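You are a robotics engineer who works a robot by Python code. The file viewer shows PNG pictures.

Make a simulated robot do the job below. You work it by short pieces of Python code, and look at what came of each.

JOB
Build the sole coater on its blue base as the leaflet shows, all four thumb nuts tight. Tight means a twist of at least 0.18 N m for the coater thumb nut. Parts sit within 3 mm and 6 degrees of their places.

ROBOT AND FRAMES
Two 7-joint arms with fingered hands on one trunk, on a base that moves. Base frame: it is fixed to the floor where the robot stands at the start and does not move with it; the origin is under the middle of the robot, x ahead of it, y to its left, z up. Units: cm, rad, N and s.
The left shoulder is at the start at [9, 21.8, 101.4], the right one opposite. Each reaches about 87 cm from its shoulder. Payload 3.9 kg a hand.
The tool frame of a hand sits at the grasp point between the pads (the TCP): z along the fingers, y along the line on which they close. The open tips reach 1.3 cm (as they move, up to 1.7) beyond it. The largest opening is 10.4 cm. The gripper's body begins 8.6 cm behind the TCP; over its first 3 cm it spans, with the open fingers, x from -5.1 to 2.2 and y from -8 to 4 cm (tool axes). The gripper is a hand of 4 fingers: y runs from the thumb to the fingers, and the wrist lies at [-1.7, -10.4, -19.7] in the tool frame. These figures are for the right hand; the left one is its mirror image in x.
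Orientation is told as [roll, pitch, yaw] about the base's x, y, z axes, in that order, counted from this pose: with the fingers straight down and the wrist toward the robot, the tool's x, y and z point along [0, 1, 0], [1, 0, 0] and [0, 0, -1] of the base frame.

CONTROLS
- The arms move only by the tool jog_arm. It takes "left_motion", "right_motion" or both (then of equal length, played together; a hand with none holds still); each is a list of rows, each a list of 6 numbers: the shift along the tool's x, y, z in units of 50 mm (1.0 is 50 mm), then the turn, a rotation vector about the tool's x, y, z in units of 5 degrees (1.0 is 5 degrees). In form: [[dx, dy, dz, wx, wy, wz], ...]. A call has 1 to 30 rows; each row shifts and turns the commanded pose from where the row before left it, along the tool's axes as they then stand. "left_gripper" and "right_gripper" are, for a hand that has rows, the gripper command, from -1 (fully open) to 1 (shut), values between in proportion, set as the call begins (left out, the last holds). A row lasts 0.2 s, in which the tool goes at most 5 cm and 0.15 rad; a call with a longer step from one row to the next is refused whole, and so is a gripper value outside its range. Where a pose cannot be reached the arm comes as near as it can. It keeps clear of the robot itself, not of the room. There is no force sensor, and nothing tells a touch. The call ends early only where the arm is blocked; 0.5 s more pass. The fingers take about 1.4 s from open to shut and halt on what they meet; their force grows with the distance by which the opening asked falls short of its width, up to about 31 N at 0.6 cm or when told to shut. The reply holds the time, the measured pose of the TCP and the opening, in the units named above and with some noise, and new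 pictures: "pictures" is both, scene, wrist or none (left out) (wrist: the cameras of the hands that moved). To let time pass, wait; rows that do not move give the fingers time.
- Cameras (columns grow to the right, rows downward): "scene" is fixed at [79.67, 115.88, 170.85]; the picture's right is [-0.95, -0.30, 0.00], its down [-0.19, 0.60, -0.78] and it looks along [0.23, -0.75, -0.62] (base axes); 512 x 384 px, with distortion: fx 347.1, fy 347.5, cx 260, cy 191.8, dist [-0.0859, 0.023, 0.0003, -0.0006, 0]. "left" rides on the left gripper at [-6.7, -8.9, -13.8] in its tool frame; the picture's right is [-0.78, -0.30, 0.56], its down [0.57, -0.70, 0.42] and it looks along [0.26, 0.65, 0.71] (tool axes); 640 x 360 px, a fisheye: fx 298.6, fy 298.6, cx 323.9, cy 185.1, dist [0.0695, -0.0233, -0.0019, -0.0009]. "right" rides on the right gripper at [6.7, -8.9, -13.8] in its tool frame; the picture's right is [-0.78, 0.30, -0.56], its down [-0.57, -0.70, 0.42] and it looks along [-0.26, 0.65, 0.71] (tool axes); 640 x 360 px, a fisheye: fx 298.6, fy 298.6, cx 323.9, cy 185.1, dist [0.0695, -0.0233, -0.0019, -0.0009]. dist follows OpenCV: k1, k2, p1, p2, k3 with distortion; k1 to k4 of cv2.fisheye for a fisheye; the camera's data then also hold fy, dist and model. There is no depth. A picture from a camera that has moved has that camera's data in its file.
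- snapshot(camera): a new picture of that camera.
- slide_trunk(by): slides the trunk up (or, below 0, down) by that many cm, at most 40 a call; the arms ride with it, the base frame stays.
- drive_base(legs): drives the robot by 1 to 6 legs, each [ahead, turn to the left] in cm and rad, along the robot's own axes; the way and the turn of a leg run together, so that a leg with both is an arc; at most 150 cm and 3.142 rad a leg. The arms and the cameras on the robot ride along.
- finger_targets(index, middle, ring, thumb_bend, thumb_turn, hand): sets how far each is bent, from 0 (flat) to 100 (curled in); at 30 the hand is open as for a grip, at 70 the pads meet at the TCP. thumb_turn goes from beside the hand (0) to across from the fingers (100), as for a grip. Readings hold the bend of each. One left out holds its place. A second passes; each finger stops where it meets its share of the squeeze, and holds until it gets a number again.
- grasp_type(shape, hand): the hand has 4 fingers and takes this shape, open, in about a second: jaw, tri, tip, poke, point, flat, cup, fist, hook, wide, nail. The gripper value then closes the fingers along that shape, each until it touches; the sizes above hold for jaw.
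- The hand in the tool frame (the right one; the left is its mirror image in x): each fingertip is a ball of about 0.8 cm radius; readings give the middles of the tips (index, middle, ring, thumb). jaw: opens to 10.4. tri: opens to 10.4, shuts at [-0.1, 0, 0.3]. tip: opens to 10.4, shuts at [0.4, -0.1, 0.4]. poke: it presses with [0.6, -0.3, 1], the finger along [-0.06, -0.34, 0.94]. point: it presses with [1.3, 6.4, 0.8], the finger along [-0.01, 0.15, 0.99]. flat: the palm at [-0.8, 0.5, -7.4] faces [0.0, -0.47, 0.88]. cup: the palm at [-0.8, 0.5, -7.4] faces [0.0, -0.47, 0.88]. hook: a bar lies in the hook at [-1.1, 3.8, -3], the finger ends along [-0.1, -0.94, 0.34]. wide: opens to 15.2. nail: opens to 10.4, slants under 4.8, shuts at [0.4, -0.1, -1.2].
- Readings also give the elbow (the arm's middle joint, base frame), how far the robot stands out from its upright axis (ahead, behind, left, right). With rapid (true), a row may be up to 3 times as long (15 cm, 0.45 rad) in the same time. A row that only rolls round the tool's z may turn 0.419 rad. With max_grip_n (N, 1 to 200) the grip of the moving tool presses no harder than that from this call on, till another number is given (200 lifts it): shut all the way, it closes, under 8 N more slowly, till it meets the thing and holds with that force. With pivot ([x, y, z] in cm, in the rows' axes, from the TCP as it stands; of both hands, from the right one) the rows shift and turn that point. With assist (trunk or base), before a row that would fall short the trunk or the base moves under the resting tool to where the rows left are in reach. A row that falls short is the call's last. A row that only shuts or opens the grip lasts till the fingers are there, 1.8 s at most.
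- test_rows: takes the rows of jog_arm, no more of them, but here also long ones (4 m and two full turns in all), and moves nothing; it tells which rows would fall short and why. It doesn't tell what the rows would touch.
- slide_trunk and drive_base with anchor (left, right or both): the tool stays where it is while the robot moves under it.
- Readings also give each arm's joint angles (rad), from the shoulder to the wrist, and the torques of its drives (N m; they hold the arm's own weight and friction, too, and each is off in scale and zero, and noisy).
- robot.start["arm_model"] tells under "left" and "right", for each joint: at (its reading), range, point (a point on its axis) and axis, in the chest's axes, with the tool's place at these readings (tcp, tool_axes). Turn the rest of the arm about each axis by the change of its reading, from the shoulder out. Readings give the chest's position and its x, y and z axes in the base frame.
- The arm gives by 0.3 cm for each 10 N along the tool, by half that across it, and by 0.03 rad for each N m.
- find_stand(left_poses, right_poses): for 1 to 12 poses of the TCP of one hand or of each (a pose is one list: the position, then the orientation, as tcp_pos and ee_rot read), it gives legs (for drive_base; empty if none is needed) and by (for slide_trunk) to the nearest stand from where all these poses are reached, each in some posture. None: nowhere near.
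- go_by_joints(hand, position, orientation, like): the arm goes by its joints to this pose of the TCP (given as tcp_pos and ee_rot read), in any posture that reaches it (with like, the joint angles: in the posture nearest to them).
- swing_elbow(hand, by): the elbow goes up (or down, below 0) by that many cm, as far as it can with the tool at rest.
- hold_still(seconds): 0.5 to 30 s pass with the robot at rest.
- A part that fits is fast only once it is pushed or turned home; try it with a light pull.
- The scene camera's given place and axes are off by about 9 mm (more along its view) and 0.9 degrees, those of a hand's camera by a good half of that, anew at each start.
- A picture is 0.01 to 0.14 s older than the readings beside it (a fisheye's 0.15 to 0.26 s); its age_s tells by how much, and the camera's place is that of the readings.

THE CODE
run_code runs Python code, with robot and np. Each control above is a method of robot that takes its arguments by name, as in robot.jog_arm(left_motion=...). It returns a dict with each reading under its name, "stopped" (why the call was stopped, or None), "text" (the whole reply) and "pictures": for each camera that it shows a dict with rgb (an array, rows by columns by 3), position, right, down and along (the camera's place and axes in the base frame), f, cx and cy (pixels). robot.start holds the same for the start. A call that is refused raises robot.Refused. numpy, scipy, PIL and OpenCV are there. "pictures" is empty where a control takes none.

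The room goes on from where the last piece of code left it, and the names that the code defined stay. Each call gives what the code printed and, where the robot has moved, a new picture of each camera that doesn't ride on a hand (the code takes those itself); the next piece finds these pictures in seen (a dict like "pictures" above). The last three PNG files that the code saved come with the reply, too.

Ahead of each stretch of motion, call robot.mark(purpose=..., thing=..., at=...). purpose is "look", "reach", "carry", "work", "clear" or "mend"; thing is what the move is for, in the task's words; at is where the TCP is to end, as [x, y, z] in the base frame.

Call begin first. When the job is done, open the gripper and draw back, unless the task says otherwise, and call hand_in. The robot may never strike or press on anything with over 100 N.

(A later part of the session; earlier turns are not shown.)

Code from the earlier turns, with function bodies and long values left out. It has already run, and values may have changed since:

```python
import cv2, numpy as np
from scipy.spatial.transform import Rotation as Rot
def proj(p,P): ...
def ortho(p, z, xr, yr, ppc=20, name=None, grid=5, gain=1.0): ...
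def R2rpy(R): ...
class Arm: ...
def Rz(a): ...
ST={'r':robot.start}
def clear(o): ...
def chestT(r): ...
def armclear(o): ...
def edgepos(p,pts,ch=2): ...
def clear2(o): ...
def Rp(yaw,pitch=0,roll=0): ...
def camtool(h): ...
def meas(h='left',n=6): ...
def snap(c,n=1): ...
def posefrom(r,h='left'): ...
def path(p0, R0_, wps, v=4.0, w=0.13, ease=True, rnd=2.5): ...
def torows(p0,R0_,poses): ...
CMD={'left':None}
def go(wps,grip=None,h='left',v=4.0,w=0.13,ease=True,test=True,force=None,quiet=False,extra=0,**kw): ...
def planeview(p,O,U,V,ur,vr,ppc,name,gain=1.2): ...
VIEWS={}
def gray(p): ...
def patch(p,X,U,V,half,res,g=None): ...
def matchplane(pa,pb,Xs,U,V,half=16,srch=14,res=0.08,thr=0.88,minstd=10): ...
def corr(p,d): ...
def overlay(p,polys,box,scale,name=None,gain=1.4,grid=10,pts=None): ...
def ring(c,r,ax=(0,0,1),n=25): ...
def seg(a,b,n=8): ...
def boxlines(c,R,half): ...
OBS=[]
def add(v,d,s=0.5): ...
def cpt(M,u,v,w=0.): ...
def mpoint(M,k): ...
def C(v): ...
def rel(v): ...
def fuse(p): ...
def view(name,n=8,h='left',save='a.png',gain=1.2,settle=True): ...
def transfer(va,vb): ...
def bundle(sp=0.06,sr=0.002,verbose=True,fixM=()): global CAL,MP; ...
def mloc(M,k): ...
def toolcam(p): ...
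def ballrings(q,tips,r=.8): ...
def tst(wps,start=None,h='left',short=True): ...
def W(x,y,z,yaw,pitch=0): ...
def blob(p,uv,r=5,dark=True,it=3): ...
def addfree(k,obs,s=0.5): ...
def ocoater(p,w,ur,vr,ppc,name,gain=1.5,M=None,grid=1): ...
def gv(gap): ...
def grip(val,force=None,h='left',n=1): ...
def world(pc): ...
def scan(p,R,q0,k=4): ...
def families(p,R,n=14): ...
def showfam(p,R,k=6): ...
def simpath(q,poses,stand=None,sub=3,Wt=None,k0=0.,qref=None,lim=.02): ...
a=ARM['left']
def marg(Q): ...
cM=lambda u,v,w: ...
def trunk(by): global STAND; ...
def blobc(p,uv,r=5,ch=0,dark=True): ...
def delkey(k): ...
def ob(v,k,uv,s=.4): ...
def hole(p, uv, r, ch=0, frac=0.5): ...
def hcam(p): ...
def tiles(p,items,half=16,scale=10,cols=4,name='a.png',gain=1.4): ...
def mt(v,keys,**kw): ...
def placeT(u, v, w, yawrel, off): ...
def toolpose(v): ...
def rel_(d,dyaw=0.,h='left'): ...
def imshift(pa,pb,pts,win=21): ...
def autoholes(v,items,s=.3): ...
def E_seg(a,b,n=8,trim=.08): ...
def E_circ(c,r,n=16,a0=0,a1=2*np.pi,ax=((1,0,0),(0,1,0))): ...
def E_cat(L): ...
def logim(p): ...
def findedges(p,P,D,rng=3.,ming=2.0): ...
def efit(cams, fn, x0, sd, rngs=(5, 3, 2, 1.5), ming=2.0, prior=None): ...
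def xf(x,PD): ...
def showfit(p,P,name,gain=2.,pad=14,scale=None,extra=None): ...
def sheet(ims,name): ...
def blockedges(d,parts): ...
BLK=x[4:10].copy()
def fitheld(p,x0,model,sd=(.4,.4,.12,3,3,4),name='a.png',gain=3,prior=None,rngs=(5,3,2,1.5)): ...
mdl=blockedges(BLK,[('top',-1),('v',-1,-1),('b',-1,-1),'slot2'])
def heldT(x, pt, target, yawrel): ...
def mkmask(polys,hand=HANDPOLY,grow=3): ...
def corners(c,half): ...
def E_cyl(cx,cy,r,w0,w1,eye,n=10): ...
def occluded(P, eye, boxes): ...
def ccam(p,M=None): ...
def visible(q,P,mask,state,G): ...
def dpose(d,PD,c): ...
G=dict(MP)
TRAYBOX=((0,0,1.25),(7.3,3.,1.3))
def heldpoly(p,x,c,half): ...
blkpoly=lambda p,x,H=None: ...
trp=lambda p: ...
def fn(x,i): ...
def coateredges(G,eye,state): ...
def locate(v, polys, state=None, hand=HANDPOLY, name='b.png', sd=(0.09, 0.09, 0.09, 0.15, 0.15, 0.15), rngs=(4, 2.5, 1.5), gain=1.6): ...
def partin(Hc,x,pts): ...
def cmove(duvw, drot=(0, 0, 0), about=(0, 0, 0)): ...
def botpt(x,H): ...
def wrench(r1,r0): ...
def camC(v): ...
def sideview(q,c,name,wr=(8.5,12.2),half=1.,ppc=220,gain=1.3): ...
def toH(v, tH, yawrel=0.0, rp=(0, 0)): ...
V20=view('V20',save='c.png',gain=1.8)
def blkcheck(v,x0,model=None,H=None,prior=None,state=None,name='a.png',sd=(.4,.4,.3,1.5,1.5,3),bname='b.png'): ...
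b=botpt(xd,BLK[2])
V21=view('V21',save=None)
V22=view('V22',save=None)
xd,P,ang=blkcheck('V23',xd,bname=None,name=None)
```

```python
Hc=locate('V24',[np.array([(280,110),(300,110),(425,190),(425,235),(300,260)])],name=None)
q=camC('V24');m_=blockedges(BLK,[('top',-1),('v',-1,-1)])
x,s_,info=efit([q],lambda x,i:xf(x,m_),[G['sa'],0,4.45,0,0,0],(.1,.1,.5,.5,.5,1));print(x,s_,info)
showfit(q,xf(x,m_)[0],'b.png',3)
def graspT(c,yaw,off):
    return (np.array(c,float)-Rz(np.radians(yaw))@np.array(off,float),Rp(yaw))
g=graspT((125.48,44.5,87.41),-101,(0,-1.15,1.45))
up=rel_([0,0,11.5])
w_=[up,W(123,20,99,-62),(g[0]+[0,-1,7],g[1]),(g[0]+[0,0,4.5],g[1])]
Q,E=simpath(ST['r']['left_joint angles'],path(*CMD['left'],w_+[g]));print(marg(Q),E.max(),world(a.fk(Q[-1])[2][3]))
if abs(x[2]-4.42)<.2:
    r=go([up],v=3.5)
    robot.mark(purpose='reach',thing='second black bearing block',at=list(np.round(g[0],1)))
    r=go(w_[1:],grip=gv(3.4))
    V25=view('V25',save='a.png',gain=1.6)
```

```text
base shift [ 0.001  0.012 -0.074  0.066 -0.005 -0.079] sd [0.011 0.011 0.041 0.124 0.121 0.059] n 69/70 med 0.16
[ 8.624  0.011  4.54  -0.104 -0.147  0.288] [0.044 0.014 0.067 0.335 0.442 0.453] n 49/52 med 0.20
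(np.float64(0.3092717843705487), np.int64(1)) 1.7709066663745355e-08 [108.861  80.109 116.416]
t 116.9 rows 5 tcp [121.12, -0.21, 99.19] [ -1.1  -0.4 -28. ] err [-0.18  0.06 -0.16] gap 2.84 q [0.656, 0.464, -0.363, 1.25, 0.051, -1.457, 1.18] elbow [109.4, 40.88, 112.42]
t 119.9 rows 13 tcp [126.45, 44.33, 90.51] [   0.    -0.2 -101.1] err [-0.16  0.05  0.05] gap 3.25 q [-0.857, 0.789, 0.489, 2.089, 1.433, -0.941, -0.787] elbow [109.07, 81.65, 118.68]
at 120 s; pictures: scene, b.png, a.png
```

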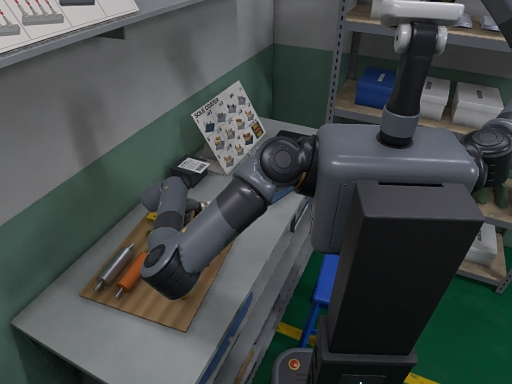

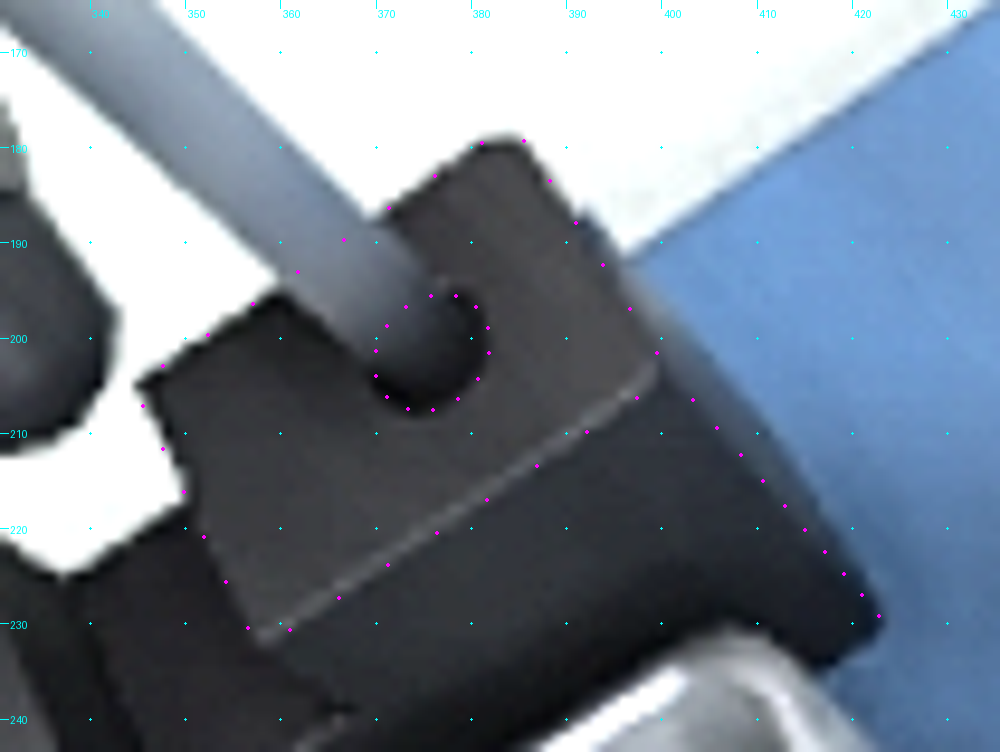

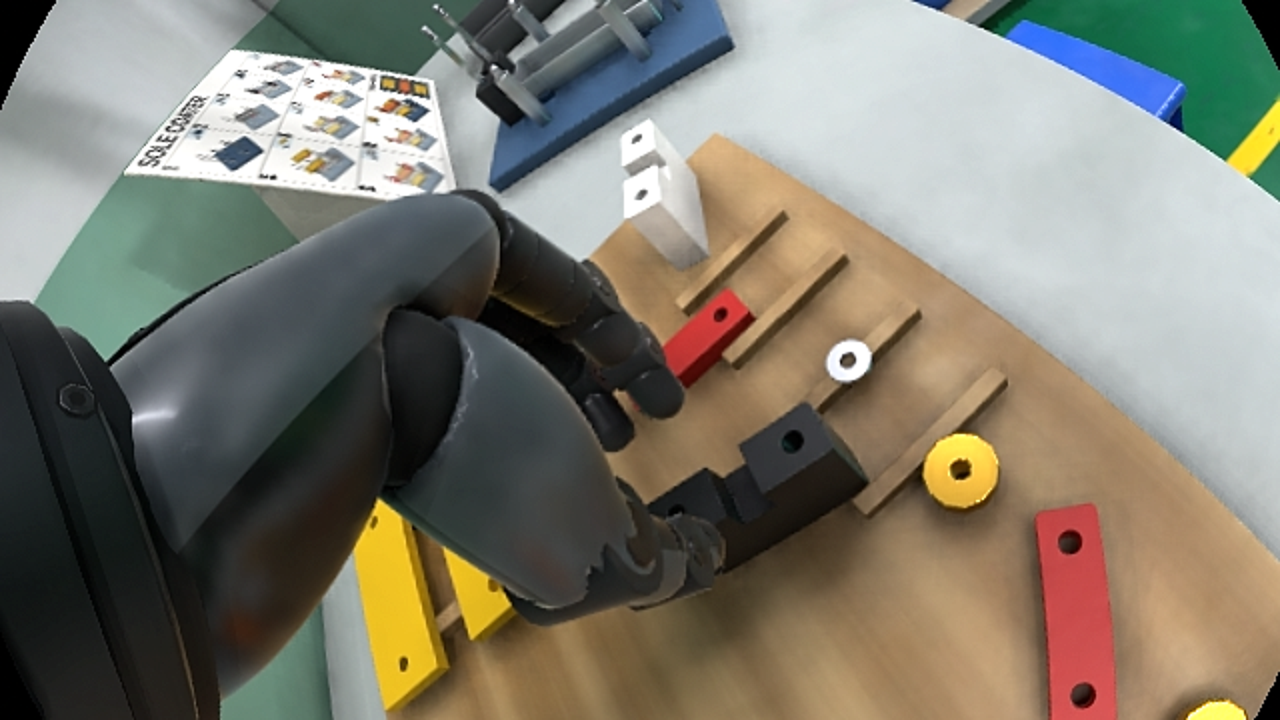

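```python
m_=blockedges(BLK,[('top',-1),('v',-1,-1),'slot2'])
q=C('V25');x,s_,info=efit([q],lambda x,i:xf(x,m_),[125.48,44.5,87.41,0,0,-101],(.3,.3,.05,.1,.1,2));print(x,info)
t,R=toolpose('V25');ERR=t-CMD['left'][0];print(ERR)
g=graspT((x[0],x[1],87.41),-101,(0,-1.15,1.4))
r=go([(g[0]-ERR*[.5,.5,0],g[1])],v=1.3)
r=grip(1,16)
robot.mark(purpose='carry',thing='second black bearing block',at=list(np.round(cM(-8.6,1.2,4.2),1)))
r=go([rel_([0,0,8])],v=2.5)
V26=view('V26',save=None)
xb=fitheld(V26,[0,-1.15,1.5,0,0,0],mdl,name='b.png')
tg=heldT(xb,(0,0,-BLK[2]),cM(-G['sa'],0,G['sh']+1.3),0);print(tg[0],np.degrees(R2rpy(tg[1])))
w_=[W(119,26,101,-75),(tg[0]+[2,4,1],Rp(-36)),tg]
Q,E=simpath(ST['r']['left_joint angles'],path(*CMD['left'],w_+[(tg[0]-[0,0,12],tg[1])]));print(marg(Q),E.max(),world(a.fk(Q[-1])[2][3]),Q[-4],tst(w_+[(tg[0]-[0,0,12],tg[1])]))
```

```text
[ 125.447   44.41    87.388    0.004   -0.001 -102.143] n 57/57 med 0.21
[-0.163  0.089  0.058]
t 121.6 rows 5 tcp [126.72, 44.22, 85.88] [  -0.1   -0.1 -101.1] err [ 0.06  0.07 -0.13] gap 3.25 q [-0.787, 0.768, 0.382, 1.981, 1.398, -0.888, -0.852] elbow [109.08, 80.08, 116.61]
t 123.7 gap 1.41 tips [[-0.77, 1.38, 0.39], [1.09, 1.51, 0.32], [3.02, -0.73, -6.04], [-0.01, -1.55, 0.31]] bend [65.0, 65.0, 100.0, 64.0, 100.0] tcp [126.71, 44.17, 85.92] None
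t 125.2 rows 5 tcp [126.74, 44.07, 94.05] [   0.    -0.1 -101.1] err [ 0.08 -0.08  0.04] gap 1.41 q [-0.885, 0.805, 0.576, 2.149, 1.464, -0.997, -0.735] elbow [109.44, 81.65, 119.37]
held [-0.066 -1.221  1.403  1.807  1.029  0.068] [0.027 0.012 0.039 0.396 0.202 0.476] n 66/67 med 0.12
[105.759   7.923  99.812] [ -1.806  -1.03  -27.805]
(np.float64(0.17230317675820395), np.int64(4)) 1.512474295532535e-08 [106.928  48.312 106.378] [ 0.416  0.439 -0.602  1.756 -0.064 -1.753  1.47 ] ok
at 126 s; pictures: scene, b.png
```

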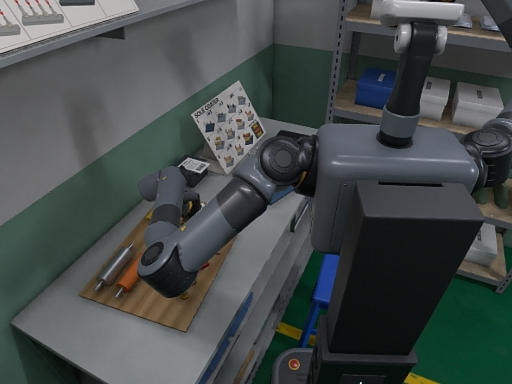

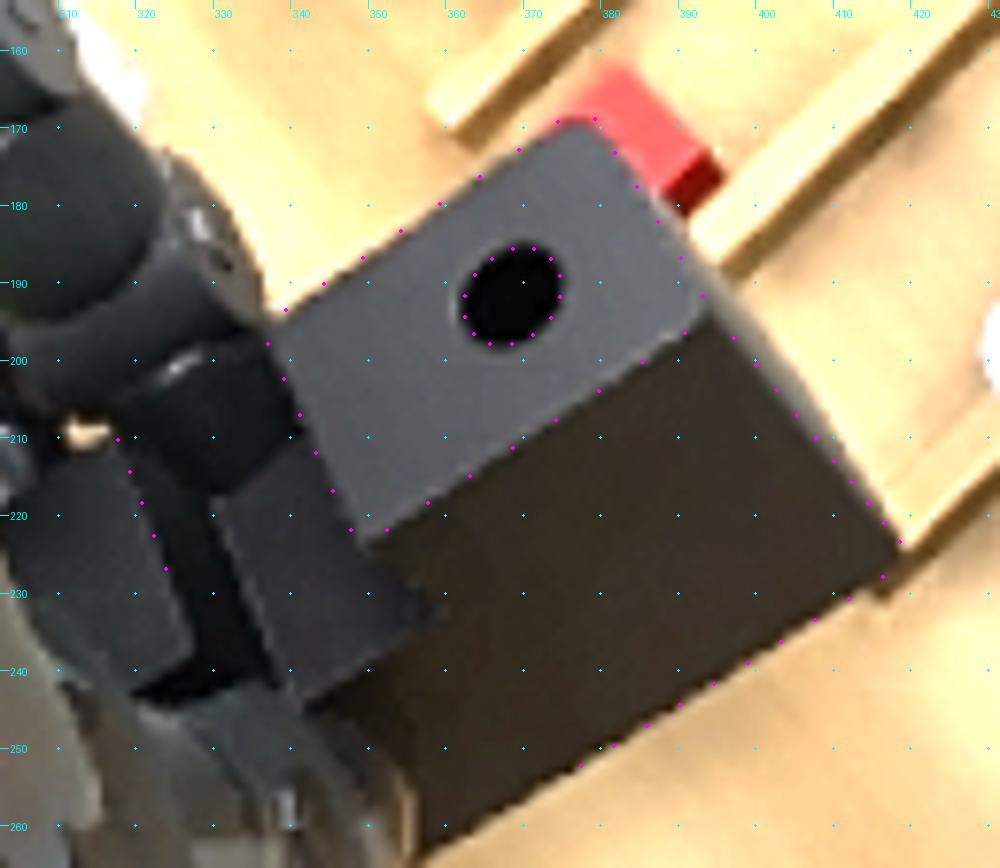

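```python
STATE={'boxes':[TRAYBOX,((G['sa'],0,2.2),(1.1,3.5,2.35))],('stud',1):4.5}
r=go(w_)
V27=view('V27',save=None)
xd,P,ang=blkcheck('V27',xb,prior=xb)
```

```text
t 128.7 rows 13 tcp [105.79, 7.97, 99.64] [ -1.8  -1.  -28. ] err [ 0.03  0.05 -0.17] gap 1.34 q [0.438, 0.435, -0.578, 1.787, -0.058, -1.801, 1.438] elbow [108.29, 46.12, 107.88]
held [-0.129 -1.25   1.417  2.408  1.063 -0.101] [0.029 0.011 0.041 0.405 0.212 0.469] n 67/67 med 0.16
base shift [-0.026  0.001 -0.009 -0.018  0.058  0.184] sd [0.034 0.02  0.046 0.08  0.111 0.048] n 161/168 med 0.20
bottom centre [-8.683  0.083 12.987] top centre [-8.691  0.035 17.402] angles [ 0.628 -0.086 -0.574] hand [-8.523  1.239 15.95 ]
at 129 s; pictures: scene, a.png, b.png
```

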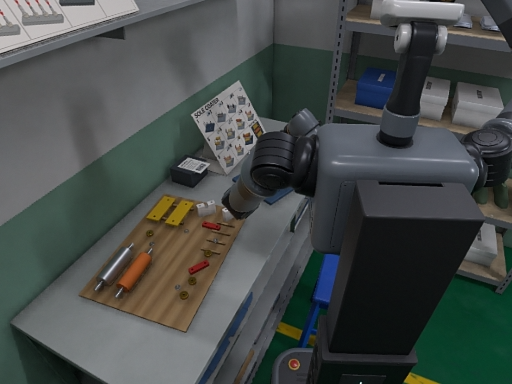

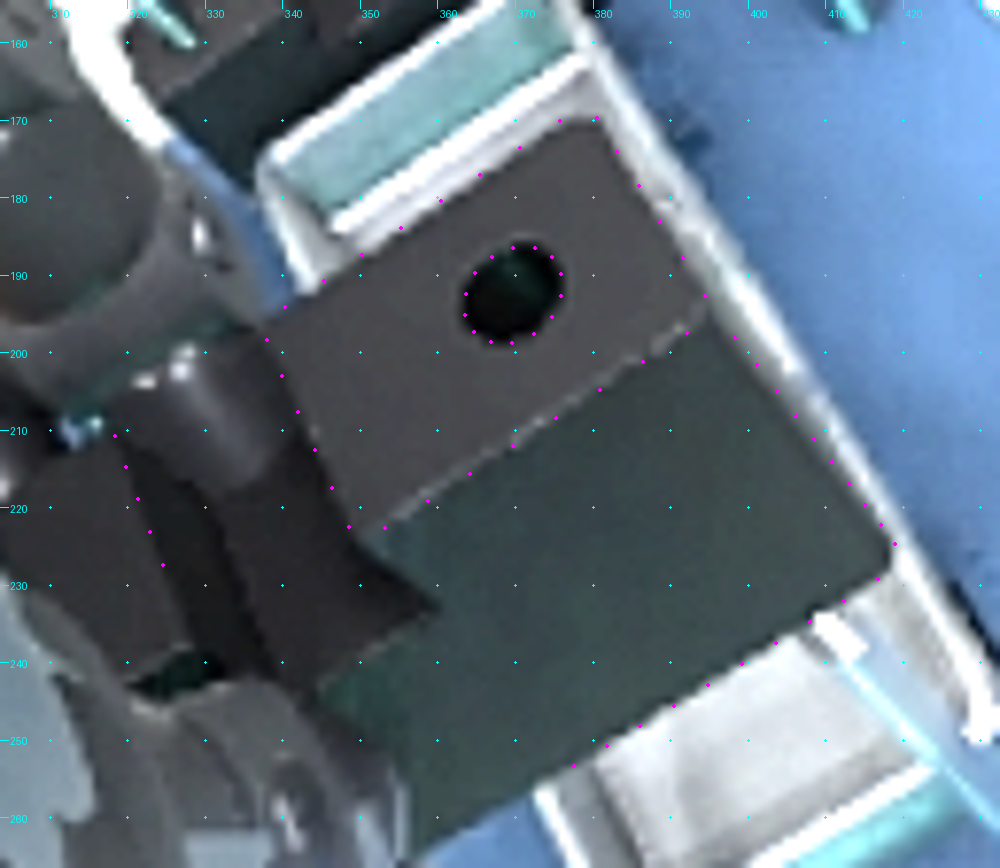

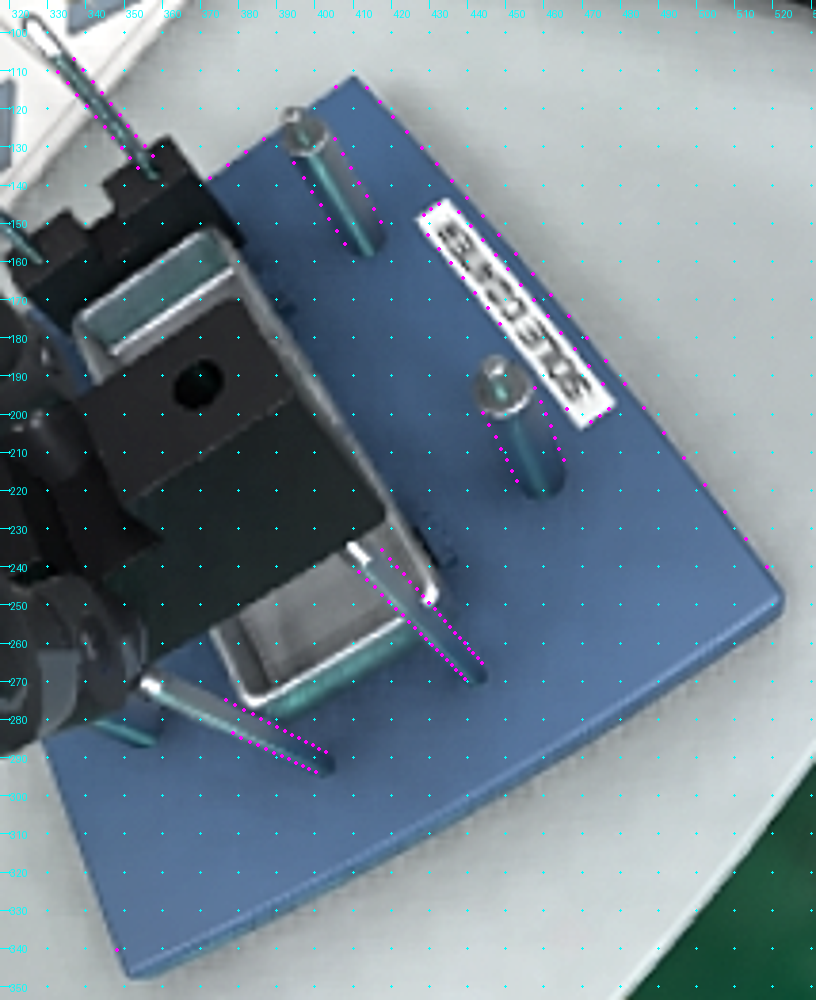

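```python
def align(x,P,ang,u0,w,H,kr=(.5,.5,.7),v0=0.):
    c=P[:2].mean(0);b=botpt(x,H);return cmove((u0-c[0],v0-c[1],w-c[2]),-np.array(ang)*kr,b)
r=go([align(xd,P,ang,-G['sa'],12.2,BLK[2]),align(xd,P,ang,-G['sa'],10.85,BLK[2])],v=.4)
V28=view('V28',save=None)
xd,P,ang=blkcheck('V28',xd,prior=xb,bname=None)
```

```text
t 130.9 rows 7 tcp [105.68, 7.96, 97.66] [ -2.1  -0.7 -27.4] err [-0.05  0.09 -0.01] gap 1.3 q [0.41, 0.426, -0.592, 1.758, -0.075, -1.756, 1.466] elbow [107.75, 46.73, 107.35]
held [-0.216 -1.219  1.391  1.828 -0.68  -0.444] [0.029 0.012 0.042 0.359 0.204 0.449] n 67/67 med 0.15
base shift [ 0.041 -0.001  0.04  -0.086 -0.031  0.164] sd [0.033 0.02  0.047 0.086 0.114 0.048] n 144/149 med 0.17
bottom centre [-8.825 -0.028 10.859] top centre [-8.939 -0.011 15.274] angles [-0.207 -1.478 -0.256] hand [-8.706  1.159 13.843]
at 131 s; pictures: scene, a.png
```

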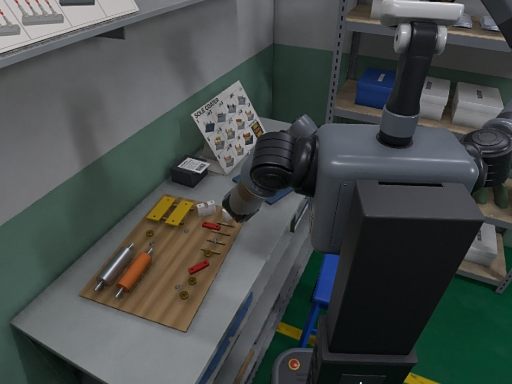

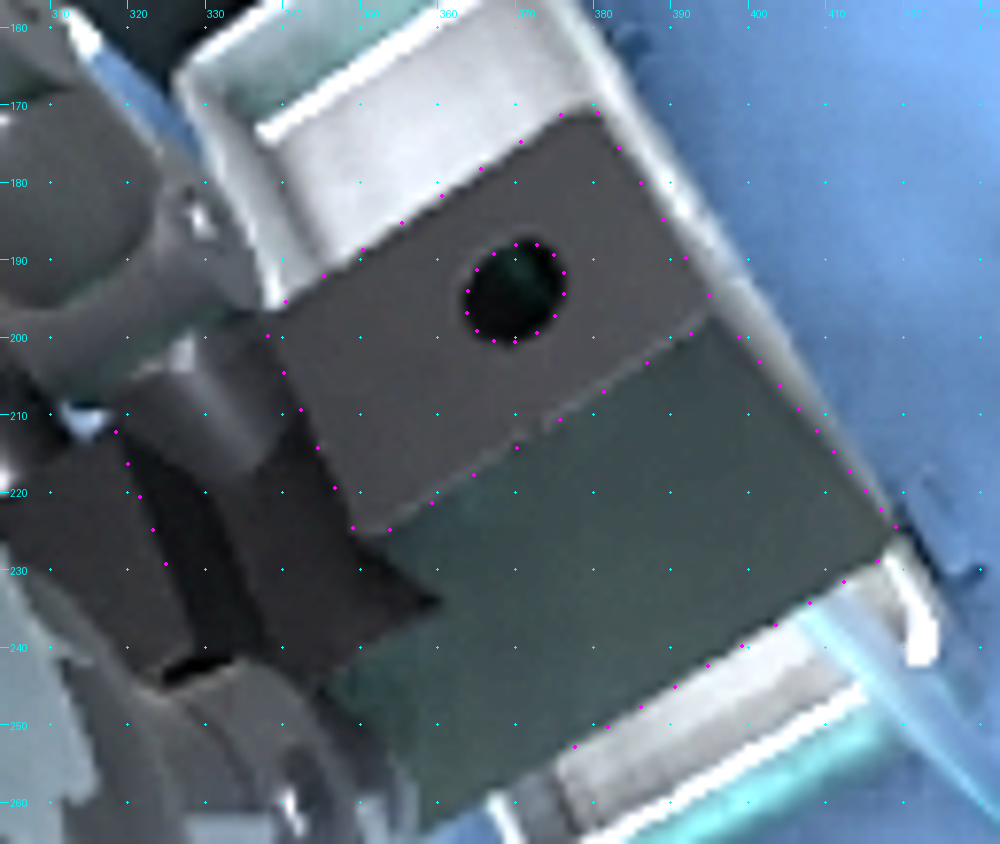

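```python
r=go([cmove((.2,.02,-.1)),cmove((.23,.02,-.9))],v=.22)
V29=view('V29',save=None)
xd,P,ang=blkcheck('V29',xd,prior=xb,bname=None);print(wrench(ST['r'],V28['read']))
```

```text
t 132.9 rows 6 tcp [105.83, 7.97, 96.73] [ -1.9  -0.7 -27.6] err [-0.11  0.19 -0.04] gap 1.33 q [0.403, 0.426, -0.595, 1.738, -0.077, -1.733, 1.47] elbow [107.71, 47.18, 107.28]
held [-0.212 -1.215  1.386  2.302  0.543 -1.161] [0.029 0.012 0.042 0.37  0.205 0.455] n 67/67 med 0.12
base shift [ 0.002 -0.001  0.001 -0.127 -0.04   0.118] sd [0.032 0.021 0.048 0.092 0.114 0.053] n 137/141 med 0.22
bottom centre [-8.72   0.043  9.984] top centre [-8.738  0.021 14.399] angles [ 0.292 -0.228 -1.1  ] hand [-8.51   1.187 12.974]
[ 1.41  -0.581  0.427]
at 133 s; pictures: scene, a.png
```

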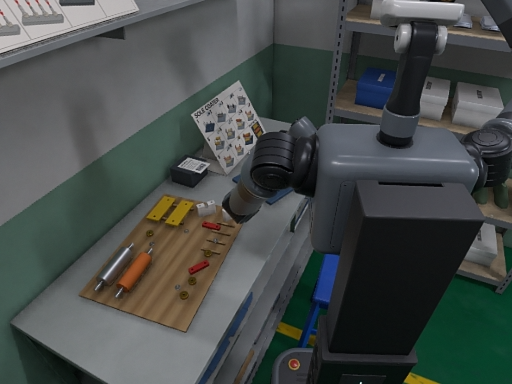

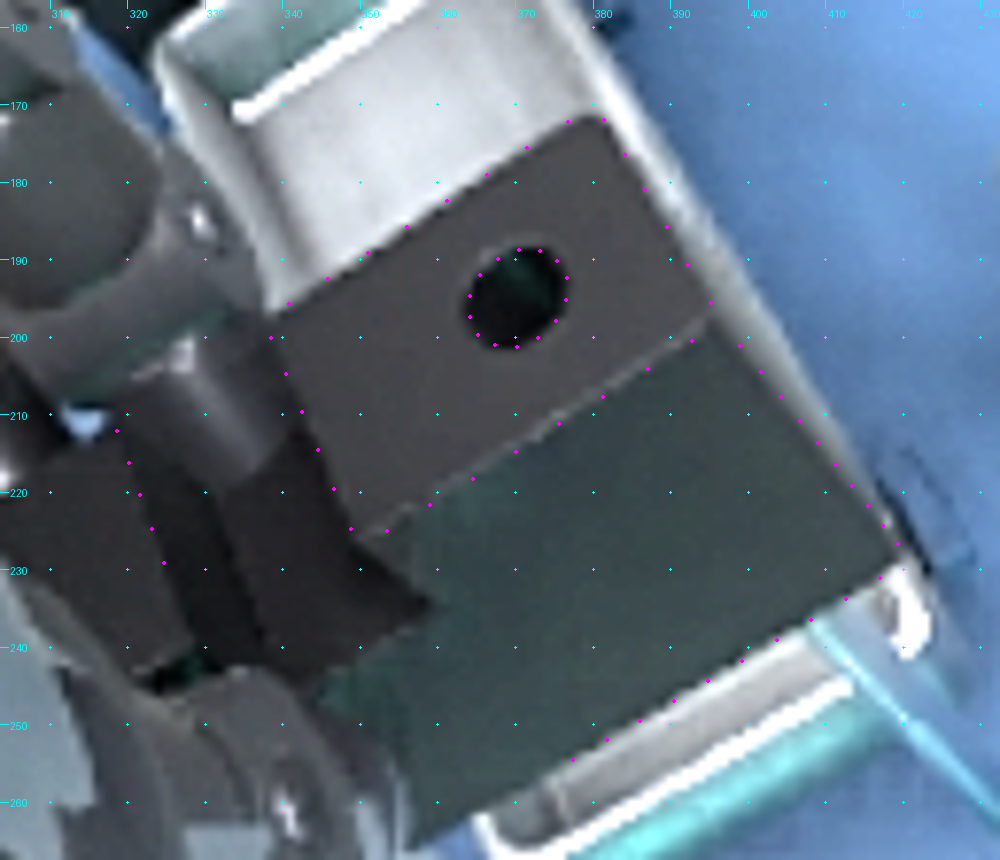

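```python
r=go([cmove((.07,-.02,-1),(0,0,.6),botpt(xd,BLK[2])),cmove((.1,-.02,-8.8),(0,0,.6),botpt(xd,BLK[2]))],v=1.1)
V30=view('V30',save=None)
xd,P,ang=blkcheck('V30',xd,bname=None,name=None);print(wrench(ST['r'],V29['read']))
if P[:2,2].mean()<1.8:
    robot.mark(purpose='clear',thing='second black bearing block',at=list(np.round(CMD['left'][0]+[0,0,11.5],1)))
    r=grip(gv(2.9))
    r=go([rel_([0,0,11.8])],v=3.5)
    V31=view('V31',save='a.png',gain=1.6)
```

```text
t 135.7 rows 10 tcp [105.87, 7.97, 87.95] [ -2.1  -0.6 -27.1] err [-0.14  0.25 -0.02] gap 1.37 q [0.349, 0.401, -0.67, 1.552, -0.129, -1.529, 1.576] elbow [106.7, 48.61, 106.33]
held [-0.303 -1.247  1.435  2.312  0.101 -0.4  ] [0.028 0.011 0.041 0.328 0.22  0.467] n 66/67 med 0.17
base shift [-0.065  0.024 -0.027 -0.061 -0.008  0.022] sd [0.03  0.008 0.046 0.082 0.099 0.037] n 122/123 med 0.11
bottom centre [-8.657  0.032  1.281] top centre [-8.705  0.009  5.697] angles [ 0.292 -0.619  0.31 ] hand [-8.398  1.209  4.223]
[1.944 3.001 0.515]
t 137.6 gap 3.0 tips [[-0.91, 2.3, 0.42], [1.15, 2.26, 0.29], [2.98, -0.64, -5.49], [0.02, -2.42, 0.28]] bend [58.0, 59.0, 96.0, 58.0, 100.0] tcp [105.9, 8.03, 87.81] None
t 139.0 rows 5 tcp [106.1, 7.98, 99.68] [ -2.1  -0.6 -27.1] err [ 0.09  0.26 -0.09] gap 3.0 q [0.438, 0.44, -0.572, 1.789, -0.047, -1.805, 1.452] elbow [108.18, 45.81, 108.21]
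at 140 s; pictures: scene, a.png
```

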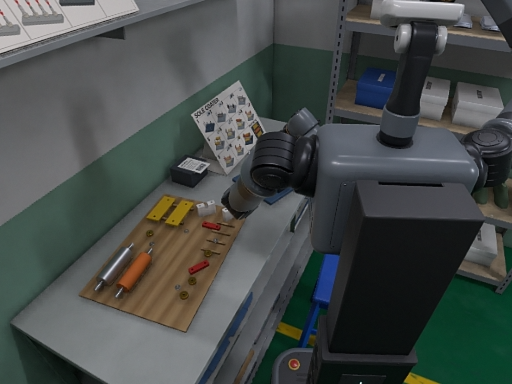

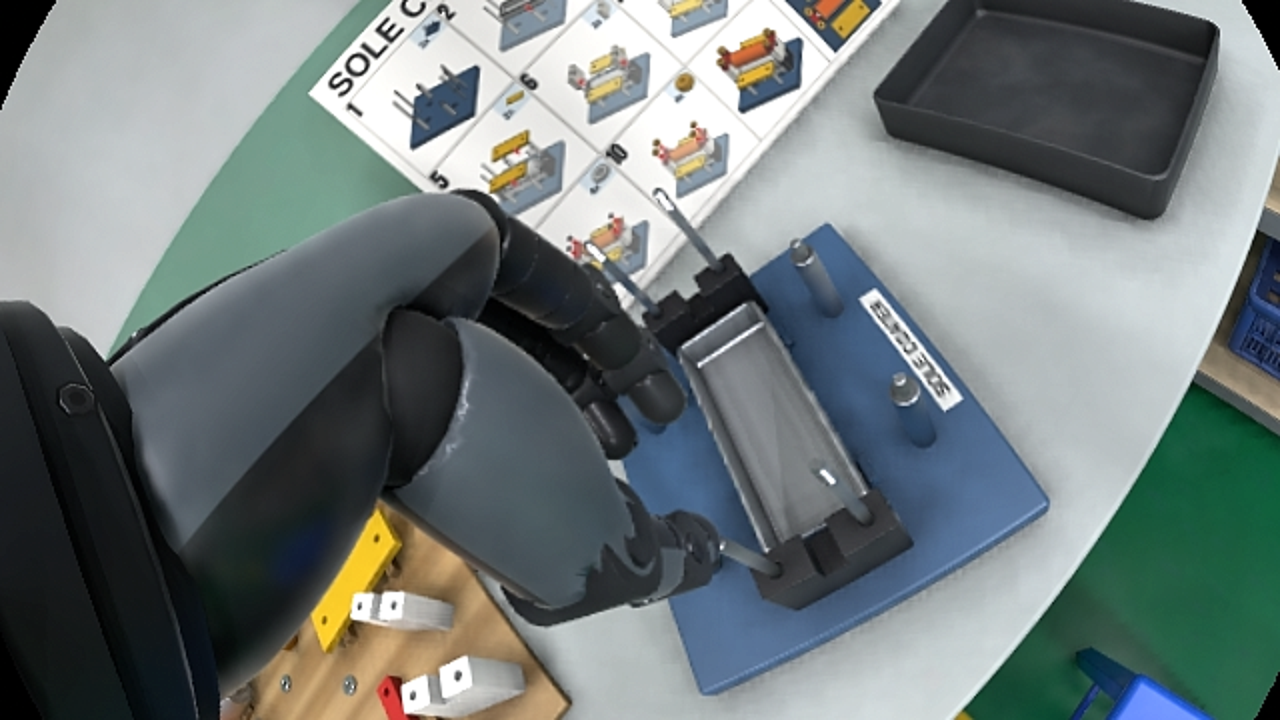

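```python
def E_cylY(r,y0,y1,eye,n=10,sides=(-1,1)):
    d=np.array([-eye[0],-eye[2]]);L=np.linalg.norm(d);d/=L;s=min(r/L,.99);out=[]
    for sg in sides:
        o=r*(sg*np.array([-d[1],d[0]])*np.sqrt(1-s*s)-d*s);out.append(E_seg((o[0],y0,o[1]),(o[0],y1,o[1]),n,.04))
    return E_cat(out)
def E_arcY(r,y,eye,n=9,span=1.1):
    a0=np.arctan2(eye[2],eye[0]);return E_circ((0,y,0),r,n,a0-span,a0+span,((1,0,0),(0,0,1)))
def rolleredges(d,eye,parts):
    rb,lb,rs,ls,rc,lc=d;E=[]
    for pt in parts:
        if pt[0]=='body': E.append(E_cylY(rb,pt[1],pt[2],eye,10,pt[3] if len(pt)>3 else (-1,1)))
        if pt[0]=='shaft': E+=[E_cylY(rs,pt[1]*(lc+.3),pt[1]*(ls-.2),eye,6),E_arcY(rs,pt[1]*ls,eye,5,.9)]
        if pt[0]=='end': E.append(E_arcY(rb,pt[1]*lb,eye,12,1.15))
    return E_cat(E)
def eyein(x,q):
    R=Rot.from_euler('xyz',x[3:6],degrees=True).as_matrix();return R.T@(q['position']-x[:3])
RP={'orange':{'V11':[('shaft',-1),('end',-1),('body',-6,-1)],'V6':[],'V3':[('shaft',-1),('end',-1),('body',-6,1)],'V4':[('shaft',-1),('end',-1),('body',-6,-3)],'L6':[('shaft',1),('end',1),('body',-5,6),('end',-1)]},
'steel':{'V11':[('shaft',-1),('end',-1)],'V3':[('shaft',-1),('end',-1),('body',-6,-2)],'V6':[('shaft',-1),('end',-1),('body',-6,-1)],'L6':[('shaft',1),('end',1),('body',-5,6,(1,))]}}
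ROLL={}
for nm,x0 in(('orange',138.2),('steel',145.8)):
    vs=[v for v in RP[nm] if RP[nm][v]];cams=[C(v) for v in vs]
    def fn(x,i):
        pose=np.r_[x[:3],0,0,x[3]];return xf(pose,rolleredges(list(x[4:8])+[.85,7.4],eyein(pose,cams[i]),RP[nm][vs[i]]))
    x,s_,info=efit(cams,fn,[x0,63.3,85.25,0,2.25,6.5,.55,10],[.5,.5,.4,2,.2,.4,.1,.4],rngs=(6,4,2.5,1.5));print(nm,x,s_,info);ROLL[nm]=x
    sheet([showfit(cams[i],fn(x,i)[0],None,1.3,scale=2.6) for i in range(len(vs))],nm+'.png')
q=camC('V24');print([ (w_,proj(q,[G['sa']-BLK[0],-BLK[3],w_]).round(1)) for w_ in(4.42,3.4,3.2,3.0)])
```

```text
orange [138.28   63.622  85.164  -0.573   2.193   6.709   0.27   10.161] [0.01  0.012 0.009 0.104 0.005 0.011 0.011 0.017] n 200/208 med 0.25
steel [145.605  63.561  85.384  -0.573   2.117   6.657   0.219  10.174] [0.035 0.018 0.024 0.165 0.009 0.017 0.011 0.021] n 165/166 med 0.19
[(4.42, array([358.4, 232.7])), (3.4, array([366.6, 238.4])), (3.2, array([368.2, 239.5])), (3.0, array([369.7, 240.5]))]
at 140 s; pictures: orange.png, steel.png
```

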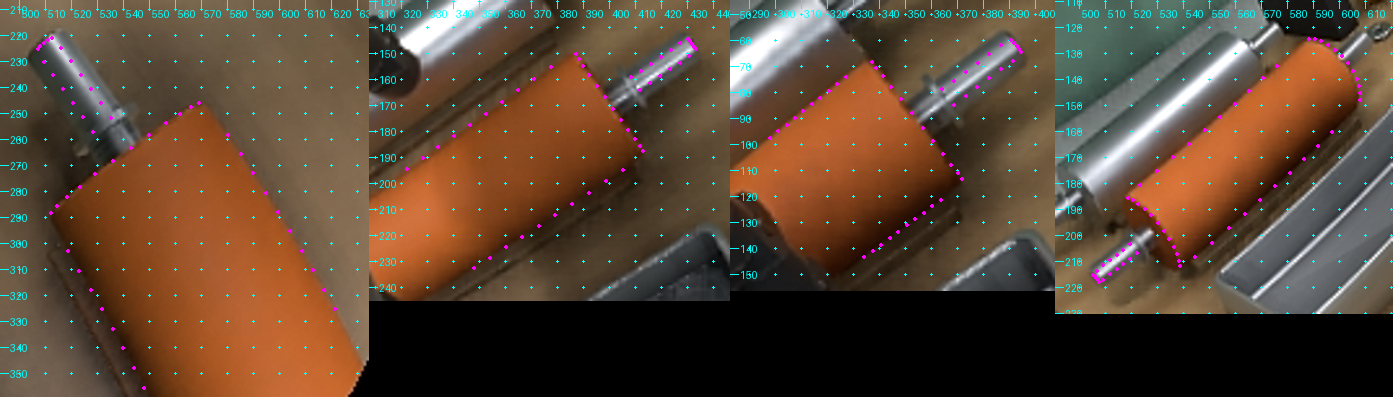

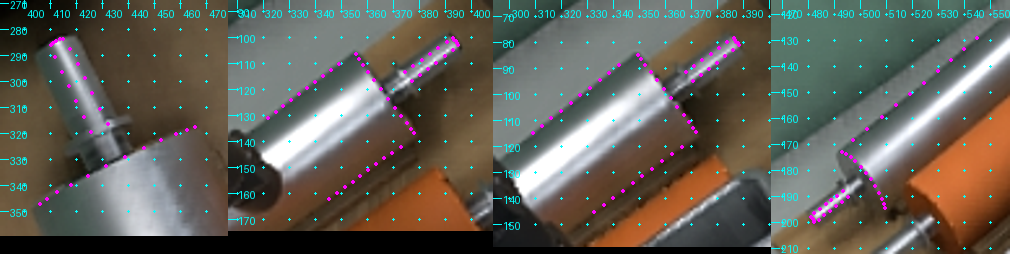

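```python
ortho(C('V12'),85.18,(134,150),(51,60),70,'b.png',1,1.3)
robot.mark(purpose='reach',thing='steel roller',at=[145.8,63.6,85.4])
w_=[W(118,20,100,-30),W(140,42,96,-15),W(145.8,62.5,93,0),W(145.8,63.6,91,0)]
Q,E=simpath(ST['r']['left_joint angles'],path(*CMD['left'],w_+[W(145.8,63.6,85,0)]));print(marg(Q),E.max(),min(world(a.fk(x)[2][3])[2] for x in Q),world(a.fk(Q[-1])[2][3]),Q[-1])
r=go(w_,grip=gv(5.8))
V32=view('V32',save='a.png',gain=1.3)
```

```text
(np.float64(0.2066046964123487), np.int64(6)) 4.747627487000738e-09 107.65515246563116 [104.455  79.524 112.557] [-0.728  0.536  0.551  1.638  0.325 -0.838  0.915]
t 144.1 rows 20 tcp [145.88, 63.74, 90.88] [ 0.2  0.1 -0.2] err [ 0.08  0.14 -0.12] gap 5.72 q [-0.819, 0.581, 0.632, 1.789, 0.424, -0.951, 0.904] elbow [104.44, 81.44, 114.99]
at 145 s; pictures: scene, b.png, a.png
```

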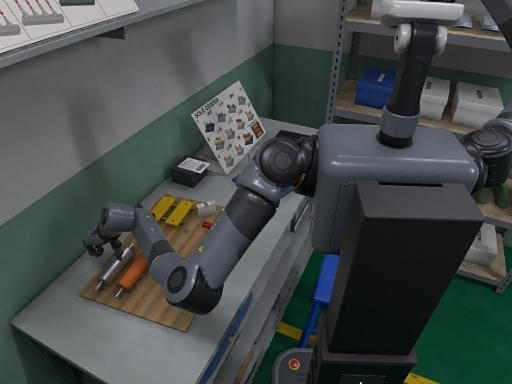

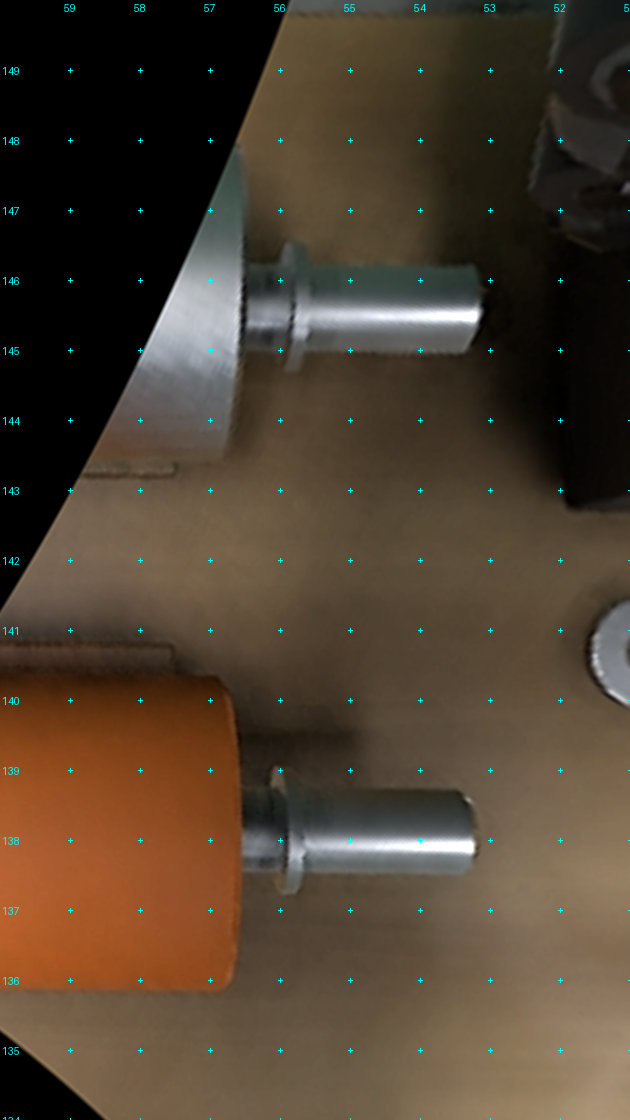

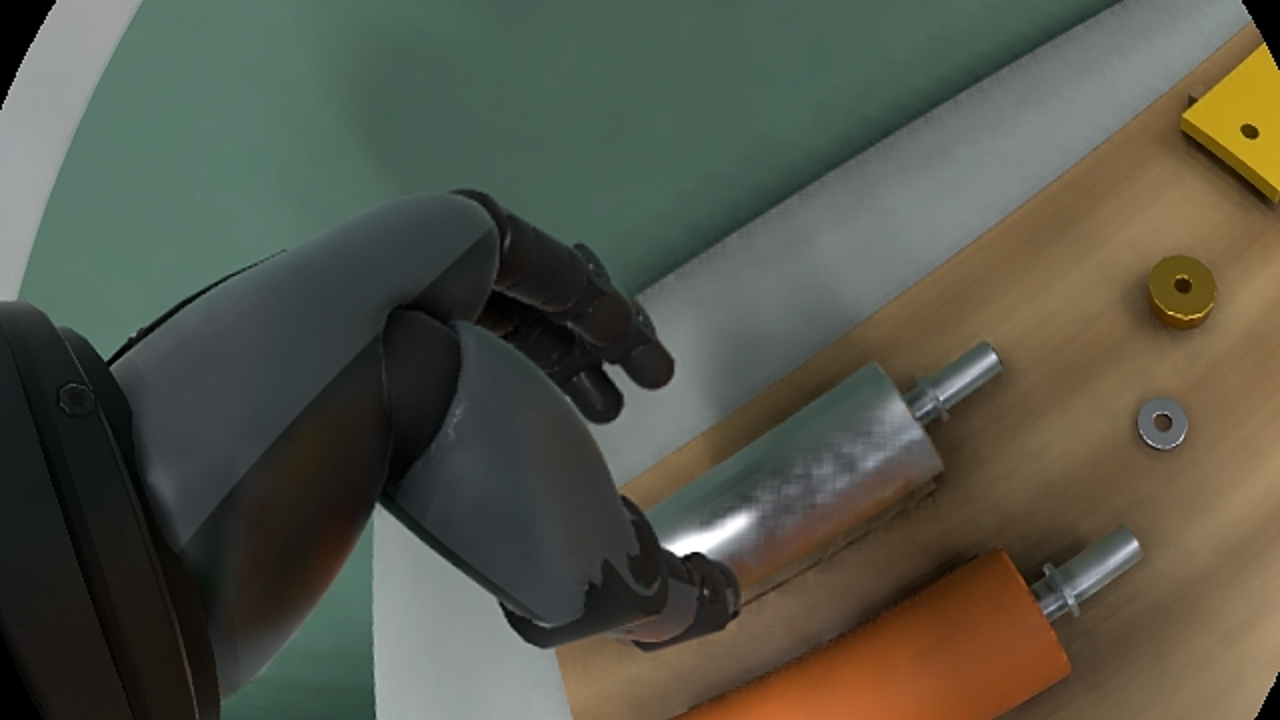

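```python
autoholes('V32',[('pl1a',.6)]);ob('V32','wshA',(581.3,211),.5)
ortho(C('V32'),85.18,(134,150),(51,66),60,'a.png',1,1.4)
q=C('V32')
def fn(x,i):
    pose=np.r_[x[0],x[1],85.18,0,0,x[2]];return xf(pose,rolleredges([x[3],6.5,.59,10,.9,7.5],eyein(pose,q),[('end',-1),('body',-6.2,2)]))
x,s_,info=efit([q],fn,[145.7,63.3,0,2.19],[.5,.5,2,.05]);print(x,s_,info);showfit(q,fn(x,0)[0],'b.png',1.4)
t,R=toolpose('V32');print(t-CMD['left'][0])
OBS[:]=[o for o in OBS if o[0]!='V32']
```

```text
pl1a [ 0.31 -0.48]; 
[145.762  63.305  -0.684   2.205] [0.012 0.012 0.206 0.008] n 32/32 med 0.12
[ 0.072  0.095 -0.071]
at 145 s; pictures: a.png, b.png
```

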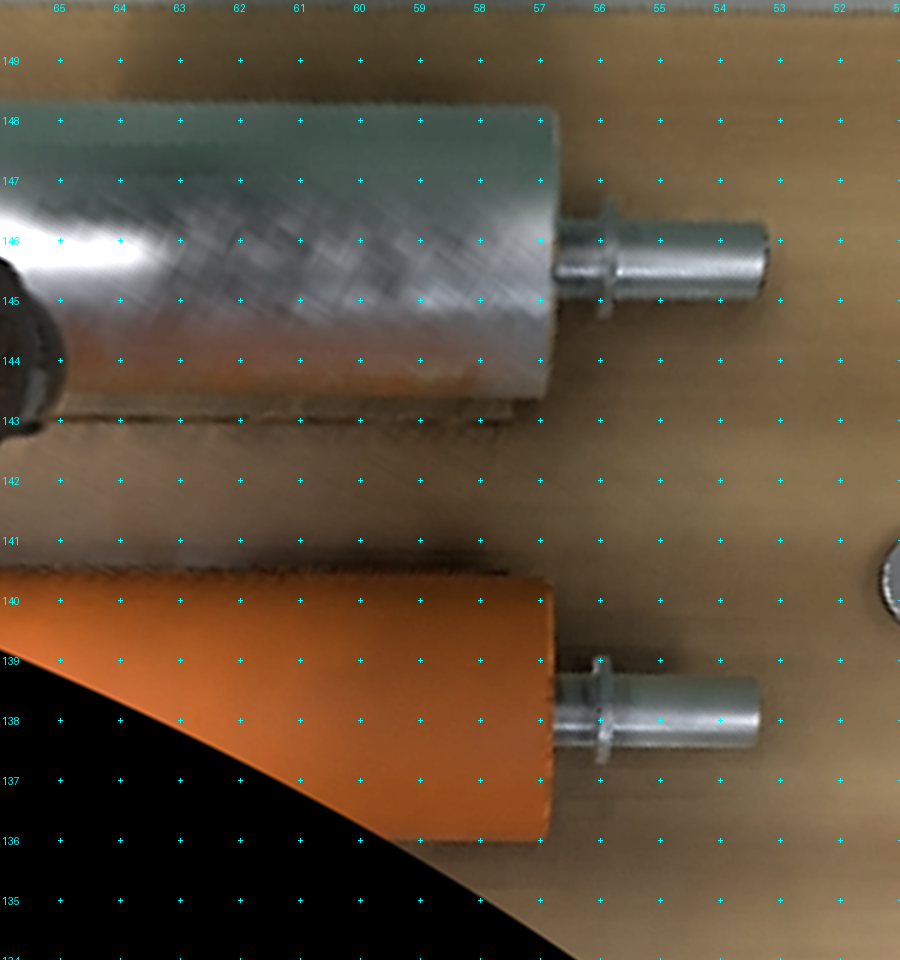

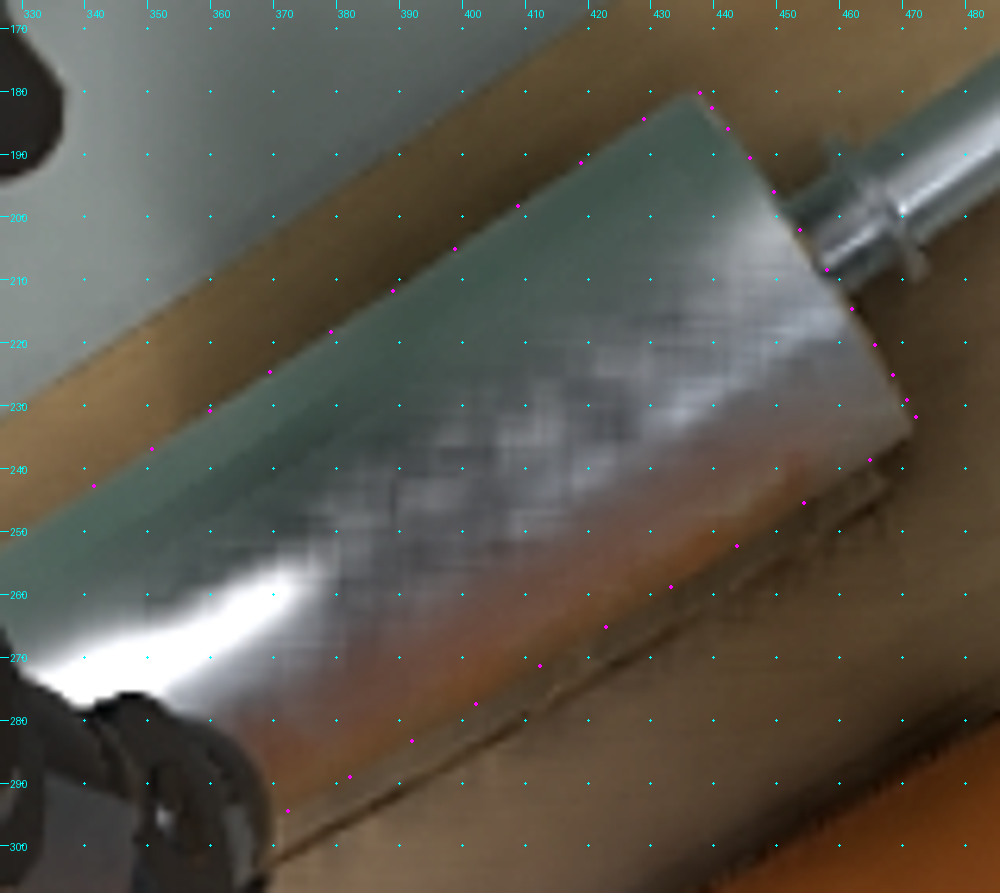

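```python
r=go([W(145.75,63.35,85.45,-.5)],v=1.4)
r=grip(1,200)
V33=view('V33',settle=False,save='b.png',gain=1.3)
robot.mark(purpose='carry',thing='steel roller',at=list(np.round(cM(0,0,4.1),1)))
r=go([rel_([0,0,6])],v=1.5)
V34=view('V34',save='a.png',gain=1.3)
print(ST['r']['left_fingertips'],wrench(ST['r'],V32['read']),V33['tool'][0])
```

```text
t 145.9 rows 5 tcp [145.73, 63.61, 85.25] [-0.3  0.1 -0.7] err [-0.02  0.26 -0.2 ] gap 5.72 q [-0.737, 0.536, 0.557, 1.651, 0.34, -0.838, 0.899] elbow [104.39, 79.61, 112.5]
t 147.2 gap 3.81 tips [[-0.9, 2.67, 0.44], [1.08, 2.74, 0.38], [3.05, -0.68, -5.7], [0.01, -2.66, 0.3]] bend [55.0, 55.0, 97.0, 55.0, 100.0] tcp [145.73, 63.59, 85.24] None
t 149.5 rows 5 tcp [145.76, 63.6, 91.29] [-0.2  0.1 -0.7] err [ 0.01  0.25 -0.16] gap 3.17 q [-0.824, 0.576, 0.641, 1.806, 0.433, -0.956, 0.894] elbow [104.56, 81.71, 115.24]
[[-0.93, 2.66, 0.44], [1.05, 2.55, 0.38], [3.04, -0.42, -6.41], [0.01, -2.66, 0.3]] [-0.029  0.093  5.445] [145.721  63.567  85.277]
at 150 s; pictures: scene, b.png, a.png
```

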